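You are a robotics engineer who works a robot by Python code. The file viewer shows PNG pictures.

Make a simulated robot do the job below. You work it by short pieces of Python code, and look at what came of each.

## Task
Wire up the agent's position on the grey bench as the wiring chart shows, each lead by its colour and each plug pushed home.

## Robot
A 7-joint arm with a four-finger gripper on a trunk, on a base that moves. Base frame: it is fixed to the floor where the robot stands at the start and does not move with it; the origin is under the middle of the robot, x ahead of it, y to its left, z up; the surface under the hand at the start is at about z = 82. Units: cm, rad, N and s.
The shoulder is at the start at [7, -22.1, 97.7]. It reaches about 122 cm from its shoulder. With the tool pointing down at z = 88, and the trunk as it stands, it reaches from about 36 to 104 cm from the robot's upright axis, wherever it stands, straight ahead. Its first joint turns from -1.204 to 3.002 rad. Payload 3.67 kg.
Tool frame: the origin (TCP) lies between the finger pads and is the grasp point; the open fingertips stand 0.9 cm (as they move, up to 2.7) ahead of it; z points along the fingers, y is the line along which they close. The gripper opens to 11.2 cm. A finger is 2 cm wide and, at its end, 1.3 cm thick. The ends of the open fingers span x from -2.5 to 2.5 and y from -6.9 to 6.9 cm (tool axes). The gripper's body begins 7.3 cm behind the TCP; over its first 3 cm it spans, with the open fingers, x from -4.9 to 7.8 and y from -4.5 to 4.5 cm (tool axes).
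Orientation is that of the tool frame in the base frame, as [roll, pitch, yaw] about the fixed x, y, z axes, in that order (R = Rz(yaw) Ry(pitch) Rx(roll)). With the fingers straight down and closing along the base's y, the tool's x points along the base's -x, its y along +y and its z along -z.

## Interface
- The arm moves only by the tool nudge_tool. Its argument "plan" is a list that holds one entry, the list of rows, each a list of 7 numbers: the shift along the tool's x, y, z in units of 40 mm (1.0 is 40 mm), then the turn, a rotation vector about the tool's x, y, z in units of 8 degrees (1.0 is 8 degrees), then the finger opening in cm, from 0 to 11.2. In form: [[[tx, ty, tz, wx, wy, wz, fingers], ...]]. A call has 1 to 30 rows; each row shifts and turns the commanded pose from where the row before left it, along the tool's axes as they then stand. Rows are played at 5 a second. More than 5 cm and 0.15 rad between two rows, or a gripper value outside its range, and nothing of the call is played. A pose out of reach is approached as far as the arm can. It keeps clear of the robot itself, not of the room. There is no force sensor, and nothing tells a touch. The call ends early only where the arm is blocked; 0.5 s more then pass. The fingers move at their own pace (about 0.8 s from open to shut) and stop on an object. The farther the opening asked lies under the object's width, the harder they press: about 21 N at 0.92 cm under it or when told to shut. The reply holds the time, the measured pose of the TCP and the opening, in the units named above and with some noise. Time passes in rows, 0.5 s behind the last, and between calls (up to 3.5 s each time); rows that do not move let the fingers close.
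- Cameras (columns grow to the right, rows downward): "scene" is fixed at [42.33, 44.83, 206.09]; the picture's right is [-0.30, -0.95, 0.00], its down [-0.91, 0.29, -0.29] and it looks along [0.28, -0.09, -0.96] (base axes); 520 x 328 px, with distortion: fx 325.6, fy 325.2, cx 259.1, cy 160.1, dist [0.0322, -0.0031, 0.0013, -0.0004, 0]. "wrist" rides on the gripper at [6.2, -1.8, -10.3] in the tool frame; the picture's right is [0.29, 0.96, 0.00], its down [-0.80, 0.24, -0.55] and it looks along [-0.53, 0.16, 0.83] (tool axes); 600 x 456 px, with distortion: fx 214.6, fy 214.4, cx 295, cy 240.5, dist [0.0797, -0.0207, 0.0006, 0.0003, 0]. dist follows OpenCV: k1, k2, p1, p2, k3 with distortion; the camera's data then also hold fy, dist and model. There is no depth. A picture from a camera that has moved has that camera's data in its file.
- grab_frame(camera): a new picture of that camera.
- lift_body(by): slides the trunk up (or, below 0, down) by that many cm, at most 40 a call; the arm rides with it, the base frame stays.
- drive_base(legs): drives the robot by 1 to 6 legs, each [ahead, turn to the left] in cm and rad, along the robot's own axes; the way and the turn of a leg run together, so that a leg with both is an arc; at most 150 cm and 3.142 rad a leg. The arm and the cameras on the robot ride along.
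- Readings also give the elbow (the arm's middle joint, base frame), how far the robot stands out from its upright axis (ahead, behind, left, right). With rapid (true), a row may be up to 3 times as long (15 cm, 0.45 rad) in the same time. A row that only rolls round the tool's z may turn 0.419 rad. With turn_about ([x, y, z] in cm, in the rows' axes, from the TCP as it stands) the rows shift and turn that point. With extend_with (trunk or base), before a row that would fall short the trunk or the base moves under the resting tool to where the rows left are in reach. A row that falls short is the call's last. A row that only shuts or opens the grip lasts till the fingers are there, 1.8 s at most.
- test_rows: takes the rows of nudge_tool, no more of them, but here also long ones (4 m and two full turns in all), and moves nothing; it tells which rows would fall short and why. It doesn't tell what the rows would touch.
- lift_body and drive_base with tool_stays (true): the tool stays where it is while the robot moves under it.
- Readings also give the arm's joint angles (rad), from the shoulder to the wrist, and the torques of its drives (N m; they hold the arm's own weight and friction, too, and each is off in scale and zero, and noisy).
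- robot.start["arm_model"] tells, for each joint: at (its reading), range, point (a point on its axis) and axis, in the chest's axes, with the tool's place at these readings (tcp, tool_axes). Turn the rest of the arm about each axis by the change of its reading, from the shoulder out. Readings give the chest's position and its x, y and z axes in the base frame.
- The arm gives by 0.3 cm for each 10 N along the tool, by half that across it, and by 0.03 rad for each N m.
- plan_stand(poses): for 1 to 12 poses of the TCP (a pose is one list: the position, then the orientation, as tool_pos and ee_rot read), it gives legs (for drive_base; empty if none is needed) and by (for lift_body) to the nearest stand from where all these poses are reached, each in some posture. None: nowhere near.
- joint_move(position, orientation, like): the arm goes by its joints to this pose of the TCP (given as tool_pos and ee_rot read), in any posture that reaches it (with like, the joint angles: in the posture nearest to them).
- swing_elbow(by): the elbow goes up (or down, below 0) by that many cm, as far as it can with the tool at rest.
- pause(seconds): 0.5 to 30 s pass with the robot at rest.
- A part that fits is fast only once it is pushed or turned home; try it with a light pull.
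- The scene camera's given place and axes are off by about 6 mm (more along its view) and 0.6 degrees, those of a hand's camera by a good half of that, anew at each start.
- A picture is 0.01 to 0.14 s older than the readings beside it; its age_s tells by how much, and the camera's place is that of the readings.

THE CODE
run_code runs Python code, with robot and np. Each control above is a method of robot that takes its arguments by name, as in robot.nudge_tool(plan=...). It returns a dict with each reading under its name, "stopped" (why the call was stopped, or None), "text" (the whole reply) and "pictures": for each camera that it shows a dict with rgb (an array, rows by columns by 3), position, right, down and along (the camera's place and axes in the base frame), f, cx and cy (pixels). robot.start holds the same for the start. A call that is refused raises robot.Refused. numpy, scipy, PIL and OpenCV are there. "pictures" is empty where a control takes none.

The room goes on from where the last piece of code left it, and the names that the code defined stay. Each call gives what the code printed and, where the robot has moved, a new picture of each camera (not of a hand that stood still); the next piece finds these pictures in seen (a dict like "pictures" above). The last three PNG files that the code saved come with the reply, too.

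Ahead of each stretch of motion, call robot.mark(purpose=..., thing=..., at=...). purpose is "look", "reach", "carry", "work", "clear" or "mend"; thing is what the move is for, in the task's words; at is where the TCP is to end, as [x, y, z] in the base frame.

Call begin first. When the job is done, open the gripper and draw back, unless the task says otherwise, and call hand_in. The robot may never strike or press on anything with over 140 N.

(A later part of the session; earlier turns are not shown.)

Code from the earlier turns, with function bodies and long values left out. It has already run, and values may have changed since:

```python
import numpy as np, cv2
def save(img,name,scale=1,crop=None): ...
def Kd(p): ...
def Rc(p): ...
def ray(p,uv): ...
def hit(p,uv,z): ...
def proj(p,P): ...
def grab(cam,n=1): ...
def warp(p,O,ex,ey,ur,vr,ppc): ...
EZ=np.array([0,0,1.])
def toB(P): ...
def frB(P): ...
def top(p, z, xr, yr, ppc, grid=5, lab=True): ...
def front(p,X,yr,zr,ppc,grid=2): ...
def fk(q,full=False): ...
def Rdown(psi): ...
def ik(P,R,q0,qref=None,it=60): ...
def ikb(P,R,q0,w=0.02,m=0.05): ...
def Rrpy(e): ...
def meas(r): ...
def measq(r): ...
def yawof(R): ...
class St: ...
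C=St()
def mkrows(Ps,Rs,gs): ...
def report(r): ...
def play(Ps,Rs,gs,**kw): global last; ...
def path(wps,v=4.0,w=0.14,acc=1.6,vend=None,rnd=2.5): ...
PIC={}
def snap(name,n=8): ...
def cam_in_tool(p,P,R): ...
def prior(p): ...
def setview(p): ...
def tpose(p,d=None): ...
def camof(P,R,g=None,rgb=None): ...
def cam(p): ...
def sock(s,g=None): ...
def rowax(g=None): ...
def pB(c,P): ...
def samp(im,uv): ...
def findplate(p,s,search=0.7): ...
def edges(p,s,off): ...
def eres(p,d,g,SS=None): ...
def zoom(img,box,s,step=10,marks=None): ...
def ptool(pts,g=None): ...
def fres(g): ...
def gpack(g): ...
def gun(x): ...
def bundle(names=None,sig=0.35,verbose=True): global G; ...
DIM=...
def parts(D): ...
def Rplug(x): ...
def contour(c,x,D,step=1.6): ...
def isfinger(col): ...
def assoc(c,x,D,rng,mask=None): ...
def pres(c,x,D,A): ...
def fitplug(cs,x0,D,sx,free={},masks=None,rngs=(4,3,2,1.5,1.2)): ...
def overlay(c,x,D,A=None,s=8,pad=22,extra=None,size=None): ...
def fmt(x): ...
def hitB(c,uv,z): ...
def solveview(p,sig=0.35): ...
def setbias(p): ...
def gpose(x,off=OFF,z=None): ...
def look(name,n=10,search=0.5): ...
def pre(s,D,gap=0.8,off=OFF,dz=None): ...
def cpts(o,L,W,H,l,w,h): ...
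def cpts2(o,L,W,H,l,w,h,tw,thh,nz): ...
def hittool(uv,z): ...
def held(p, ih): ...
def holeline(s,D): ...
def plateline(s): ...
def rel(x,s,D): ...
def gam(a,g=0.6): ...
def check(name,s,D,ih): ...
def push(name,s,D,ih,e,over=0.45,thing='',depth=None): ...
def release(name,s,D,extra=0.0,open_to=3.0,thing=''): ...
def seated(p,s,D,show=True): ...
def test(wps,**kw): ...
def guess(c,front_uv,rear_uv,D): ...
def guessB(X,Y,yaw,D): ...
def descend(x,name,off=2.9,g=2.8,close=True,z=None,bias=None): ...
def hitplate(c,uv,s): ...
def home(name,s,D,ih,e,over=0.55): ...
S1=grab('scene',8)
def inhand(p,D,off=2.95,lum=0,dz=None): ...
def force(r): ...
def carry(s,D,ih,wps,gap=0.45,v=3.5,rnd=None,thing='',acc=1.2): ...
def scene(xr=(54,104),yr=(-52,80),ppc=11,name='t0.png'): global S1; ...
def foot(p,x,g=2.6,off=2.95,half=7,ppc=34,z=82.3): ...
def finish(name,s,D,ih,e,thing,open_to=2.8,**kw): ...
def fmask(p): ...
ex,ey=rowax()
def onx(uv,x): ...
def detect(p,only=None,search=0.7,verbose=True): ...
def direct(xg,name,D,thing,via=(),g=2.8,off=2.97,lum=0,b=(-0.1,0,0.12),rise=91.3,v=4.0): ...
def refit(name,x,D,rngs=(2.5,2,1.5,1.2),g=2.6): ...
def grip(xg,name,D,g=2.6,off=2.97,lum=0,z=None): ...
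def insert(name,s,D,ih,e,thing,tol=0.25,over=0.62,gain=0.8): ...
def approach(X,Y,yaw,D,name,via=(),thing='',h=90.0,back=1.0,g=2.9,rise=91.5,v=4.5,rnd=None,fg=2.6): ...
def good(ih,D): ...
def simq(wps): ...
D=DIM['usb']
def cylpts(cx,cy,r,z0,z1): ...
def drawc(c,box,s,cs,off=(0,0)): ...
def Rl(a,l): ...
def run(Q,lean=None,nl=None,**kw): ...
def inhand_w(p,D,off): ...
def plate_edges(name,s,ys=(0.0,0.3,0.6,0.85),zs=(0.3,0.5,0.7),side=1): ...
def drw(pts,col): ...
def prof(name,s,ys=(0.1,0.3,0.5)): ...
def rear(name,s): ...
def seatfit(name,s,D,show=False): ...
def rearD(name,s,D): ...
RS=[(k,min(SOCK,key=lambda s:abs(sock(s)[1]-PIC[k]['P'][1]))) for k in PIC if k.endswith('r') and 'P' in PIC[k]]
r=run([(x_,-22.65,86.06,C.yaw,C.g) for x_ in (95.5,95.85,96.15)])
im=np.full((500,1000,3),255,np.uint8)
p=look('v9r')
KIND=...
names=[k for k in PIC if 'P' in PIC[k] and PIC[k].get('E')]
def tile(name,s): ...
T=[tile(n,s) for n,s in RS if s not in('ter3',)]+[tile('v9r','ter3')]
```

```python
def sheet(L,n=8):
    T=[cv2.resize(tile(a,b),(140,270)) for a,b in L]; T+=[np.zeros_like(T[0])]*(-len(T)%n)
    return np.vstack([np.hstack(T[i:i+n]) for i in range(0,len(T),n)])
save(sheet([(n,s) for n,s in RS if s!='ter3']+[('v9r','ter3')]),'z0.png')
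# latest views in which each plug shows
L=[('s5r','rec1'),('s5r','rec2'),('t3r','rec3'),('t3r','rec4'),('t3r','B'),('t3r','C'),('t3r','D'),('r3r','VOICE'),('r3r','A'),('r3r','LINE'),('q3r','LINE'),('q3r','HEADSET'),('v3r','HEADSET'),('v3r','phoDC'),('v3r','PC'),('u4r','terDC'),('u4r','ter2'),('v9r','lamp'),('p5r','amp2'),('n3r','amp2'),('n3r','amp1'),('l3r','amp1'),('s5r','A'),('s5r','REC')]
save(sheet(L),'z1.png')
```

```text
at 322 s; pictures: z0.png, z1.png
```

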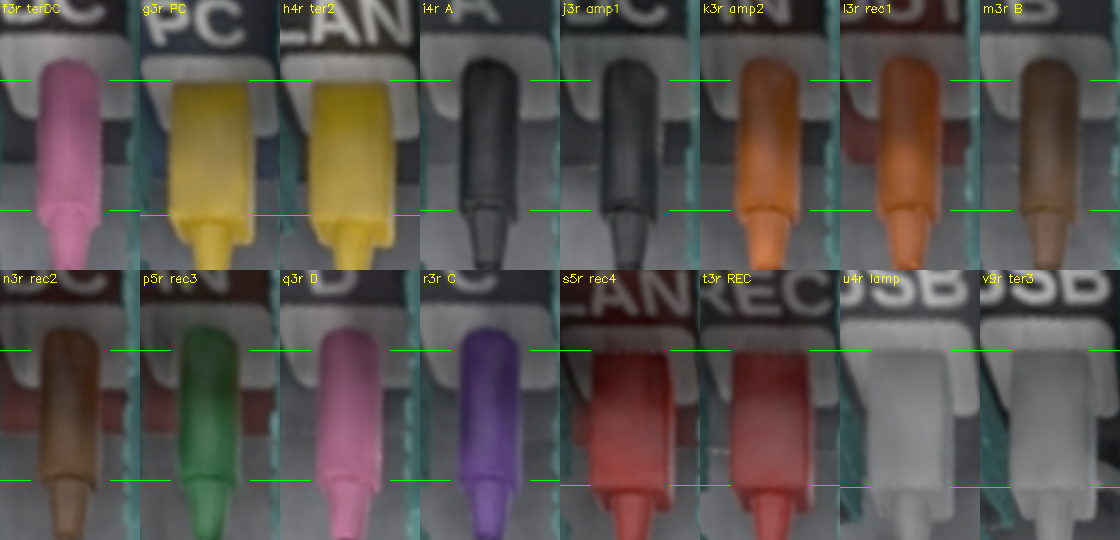

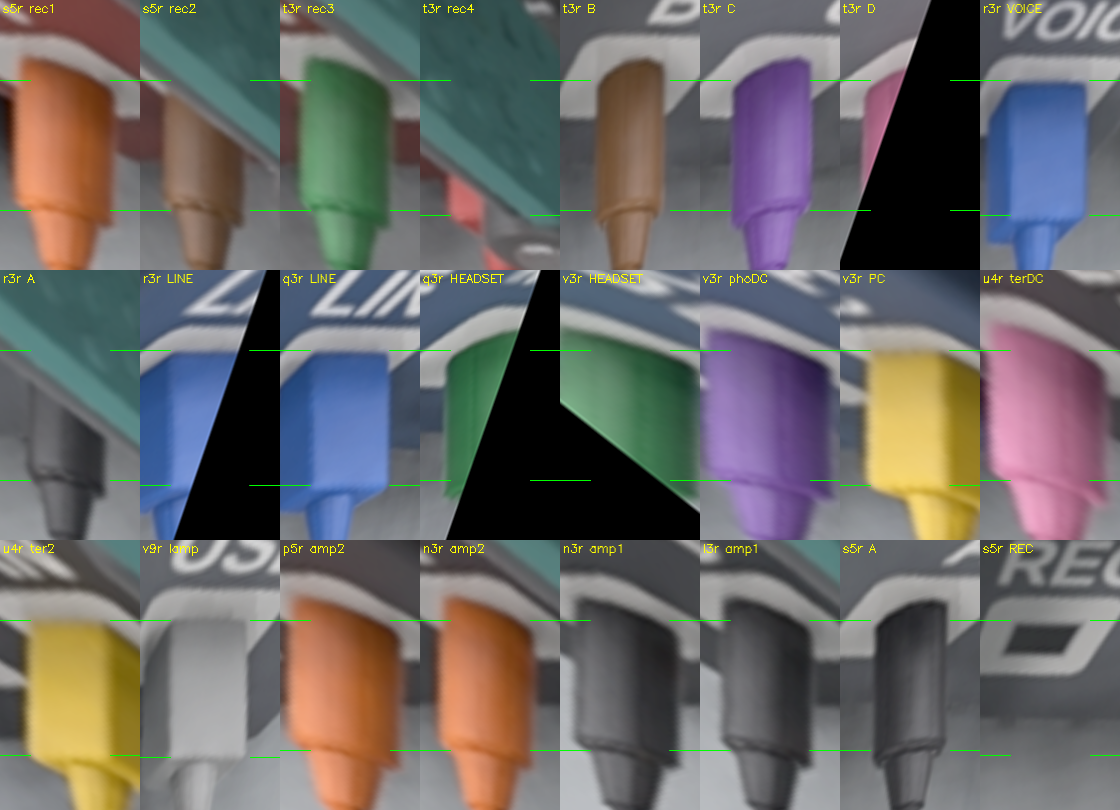

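```python
robot.mark(purpose='clear',thing='white lead, hand clear of the bench',at=[float(v) for v in frB([78,-26,102])])
Q=path([(94.9,-22.6,92,C.yaw,2.9),(88,-24,98,C.yaw,4),(78,-26,102,C.yaw,8)],v=4.0,acc=1.1,rnd=[2.0,4])
run(Q,lean=0.0); p=look('w0'); scene()
save(zoom(gam(p['rgb'],.75),(0,150,600,400),2,step=0),'z0.png')
save(zoom(gam(S1['rgb'],.85),(10,0,270,170),5,step=0),'z1.png')
```

```text
t 325.5 stop None | cmd [ 78. -26. 102.] yaw -0.5 | meas-cmd [ 0.31 -0.13 -0.11] fk-cmd [ 0.24 -0.06  0.12] rot(deg) [-0.15  0.06  0.03] g 8.06
    q [2.496, 1.485, 0.895, 1.641, -1.491, -1.812, 0.138] tau [18.09, -32.42, 14.72, -3.78, 0.08, -0.68, 0.07] chest z 108.38
ter3(-0.10,-0.10;10) lamp(-0.10,-0.10;15)
actual [ 78.3  -26.07 102.04] bias [ 0.3  -0.07  0.04] rot [-0.12 -0.06  0.09]
at 325 s; pictures: scene, wrist, t0.png, z0.png, z1.png
```

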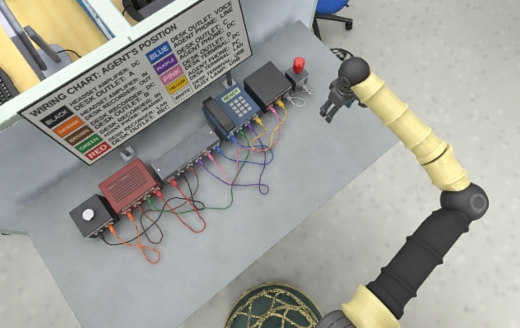

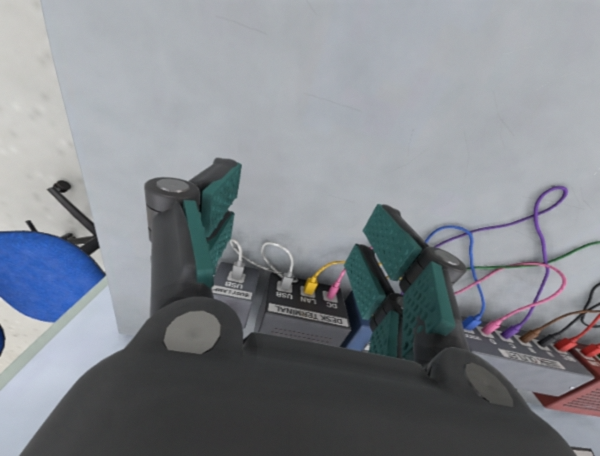

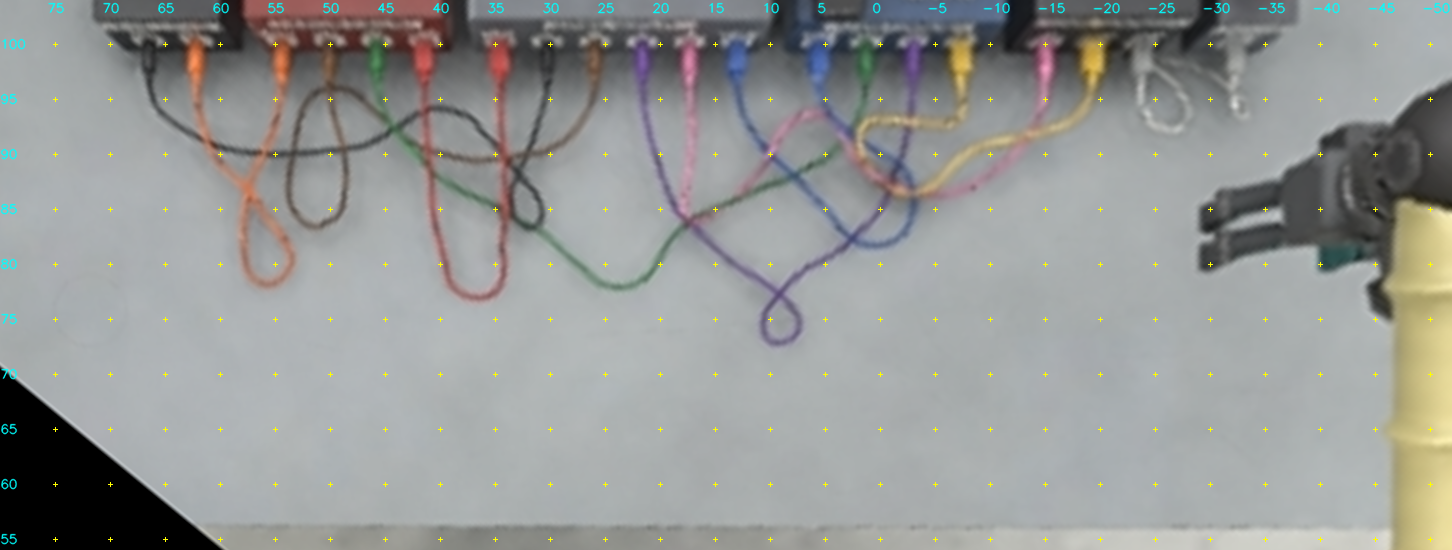

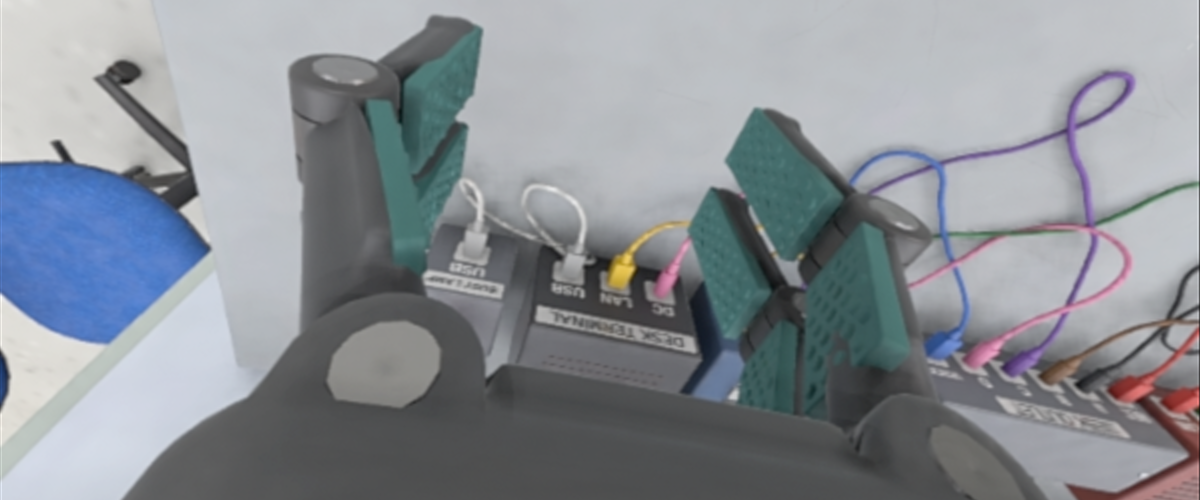

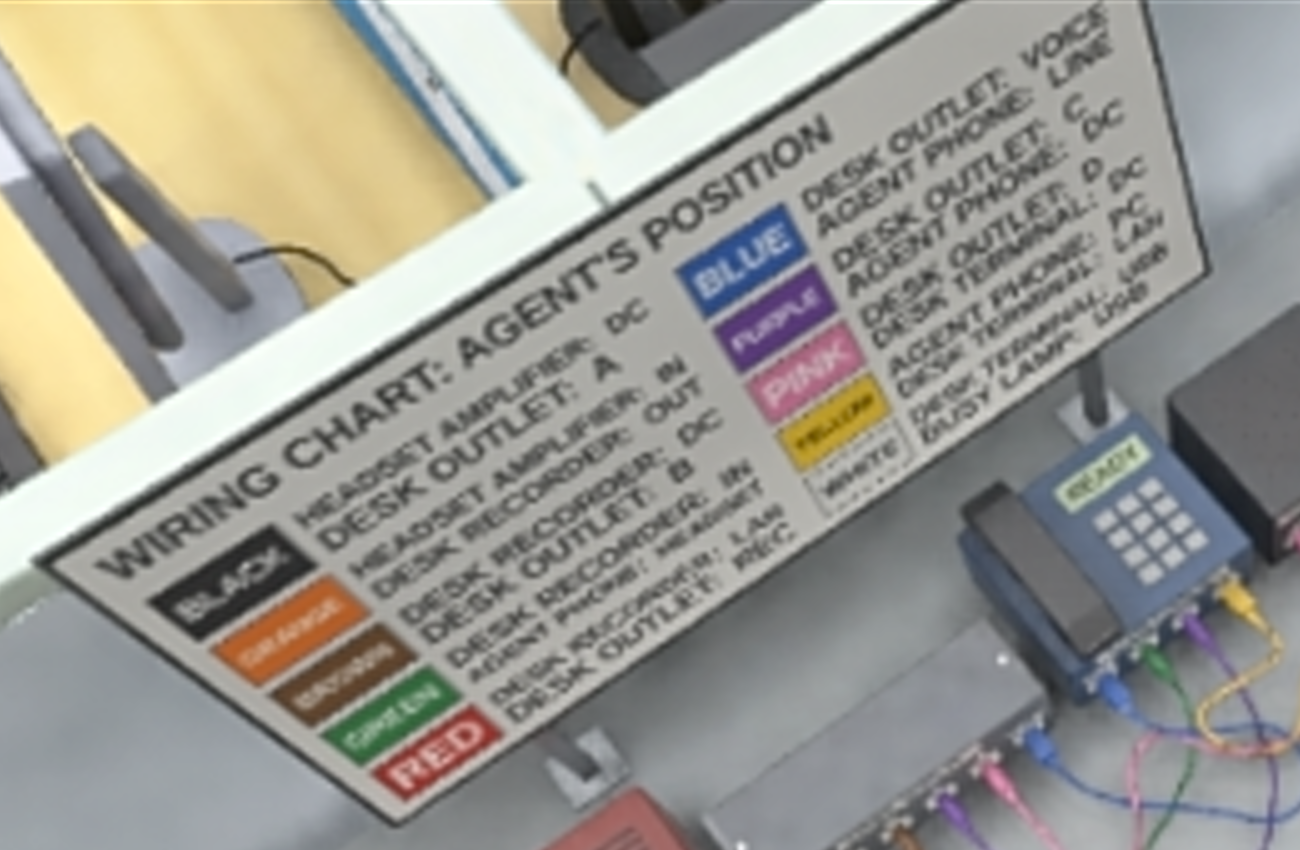

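```python
s0=robot.start['pictures']['scene']['rgb']; s1=S1['rgb']
save(np.vstack([cv2.resize(np.asarray(s0,np.uint8)[:300,:420],None,fx=2,fy=2),cv2.resize(np.asarray(s1).astype(np.uint8)[:300,:420],None,fx=2,fy=2)]),'z0.png')
for s in ('ter3','lamp','ter2'): seated(PIC['w0'],s,DIM[KIND[s]],show=False)
save(zoom(gam(PIC['w0']['rgb'],.75),(220,230,350,310),8,step=0),'z1.png')
```

```text
seated ter3 gap 0.10 dy 0.03 (14, 0.53)
seated lamp gap -0.61 dy -0.01 (17, 0.19)
seated ter2 gap 0.04 dy 0.05 (15, 0.38)
at 325 s; pictures: z0.png, z1.png
```

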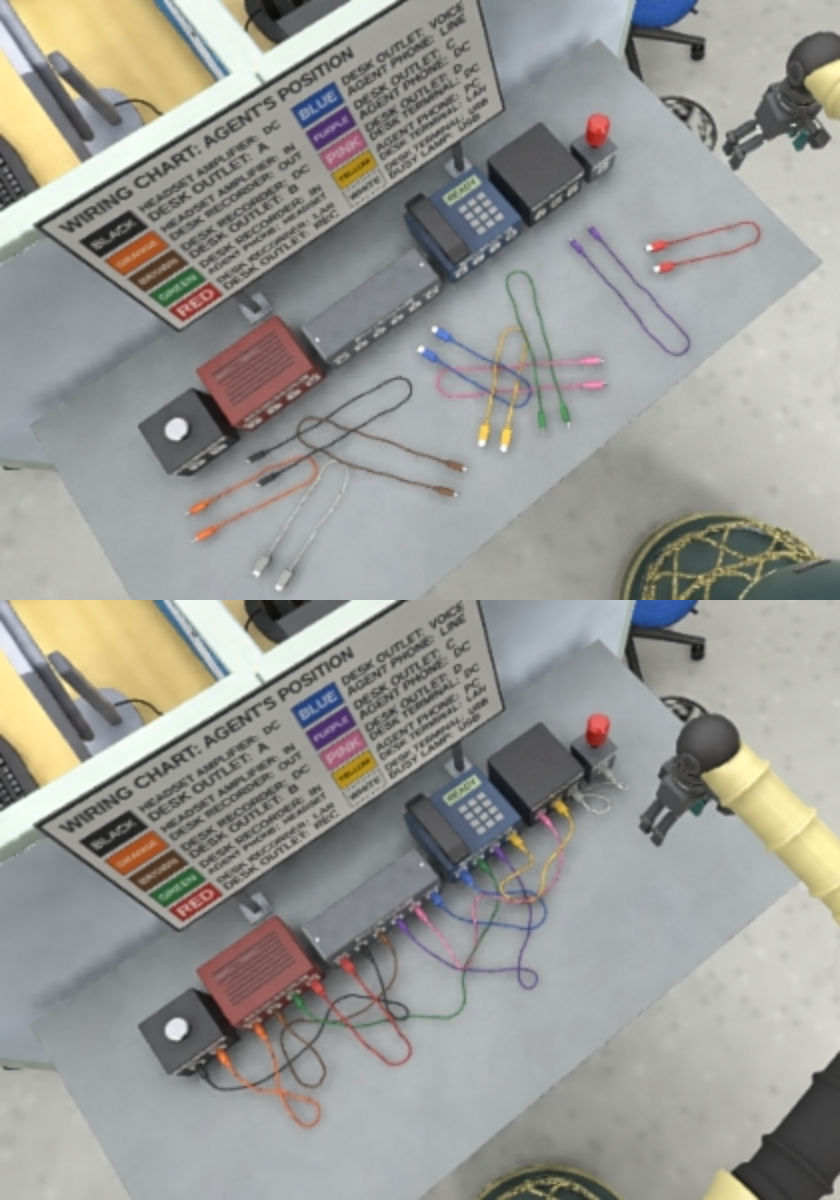

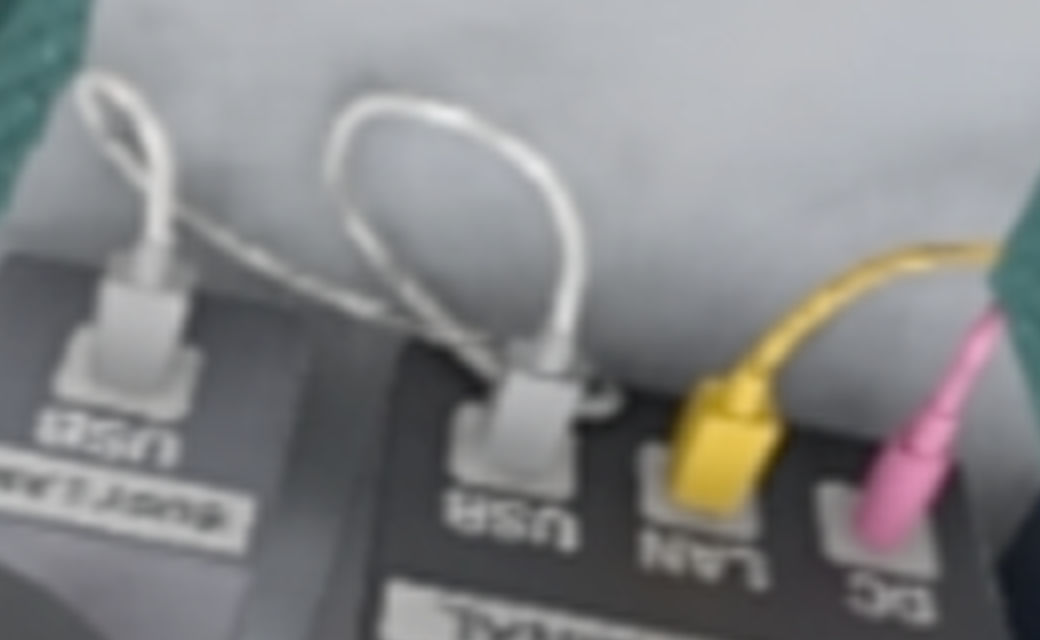

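```python
p=snap('w1',20); setview(p); detect(p,search=0.5); solveview(p)
save(np.hstack([rear('w1','lamp'),rear('w1','ter3'),rear('w1','ter2')]),'z1.png')
for s in ('lamp','ter3'):
    c=cam(p); g=p['rgb'].astype(np.float32).mean(2); S=sock(s); u=np.arange(-1.5,3.6,0.02); F=[]
    for y in (-0.55,0.55):
        uv=pB(c,S+y*ey+EZ*D['H']/2-u[:,None]*ex).astype(np.float32); F.append(cv2.remap(g,uv[None,:,0],uv[None,:,1],cv2.INTER_CUBIC)[0])
    f=np.mean(F,0); gr=f[12:]-f[:-12]; uu=u[6:-6]; m=uu>2.2; m0=uu<-0.3
    print(s,'plate top at %.2f, rear edge at %.2f'%(uu[m0][gr[m0].argmax()],uu[m][gr[m].argmin()]))
```

```text
ter3(-0.10,-0.10;9)
lamp plate top at -0.62, rear edge at 2.80
ter3 plate top at -0.64, rear edge at 2.72
at 325 s; pictures: z1.png
```

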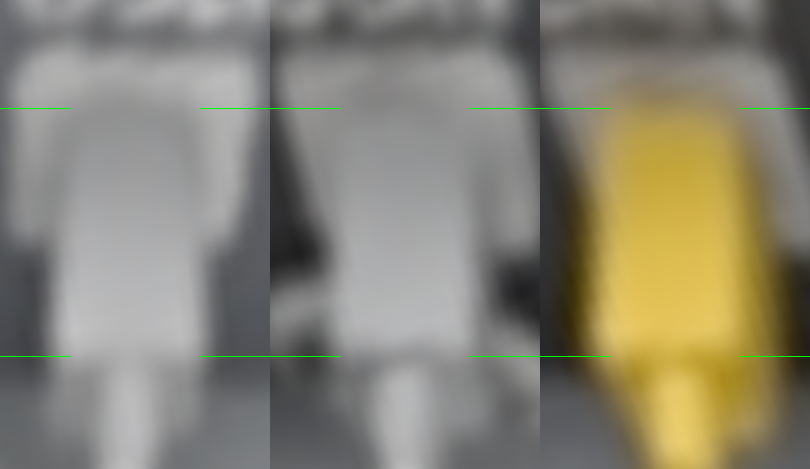

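Request:
hand_in()

```text
Handed in.
```

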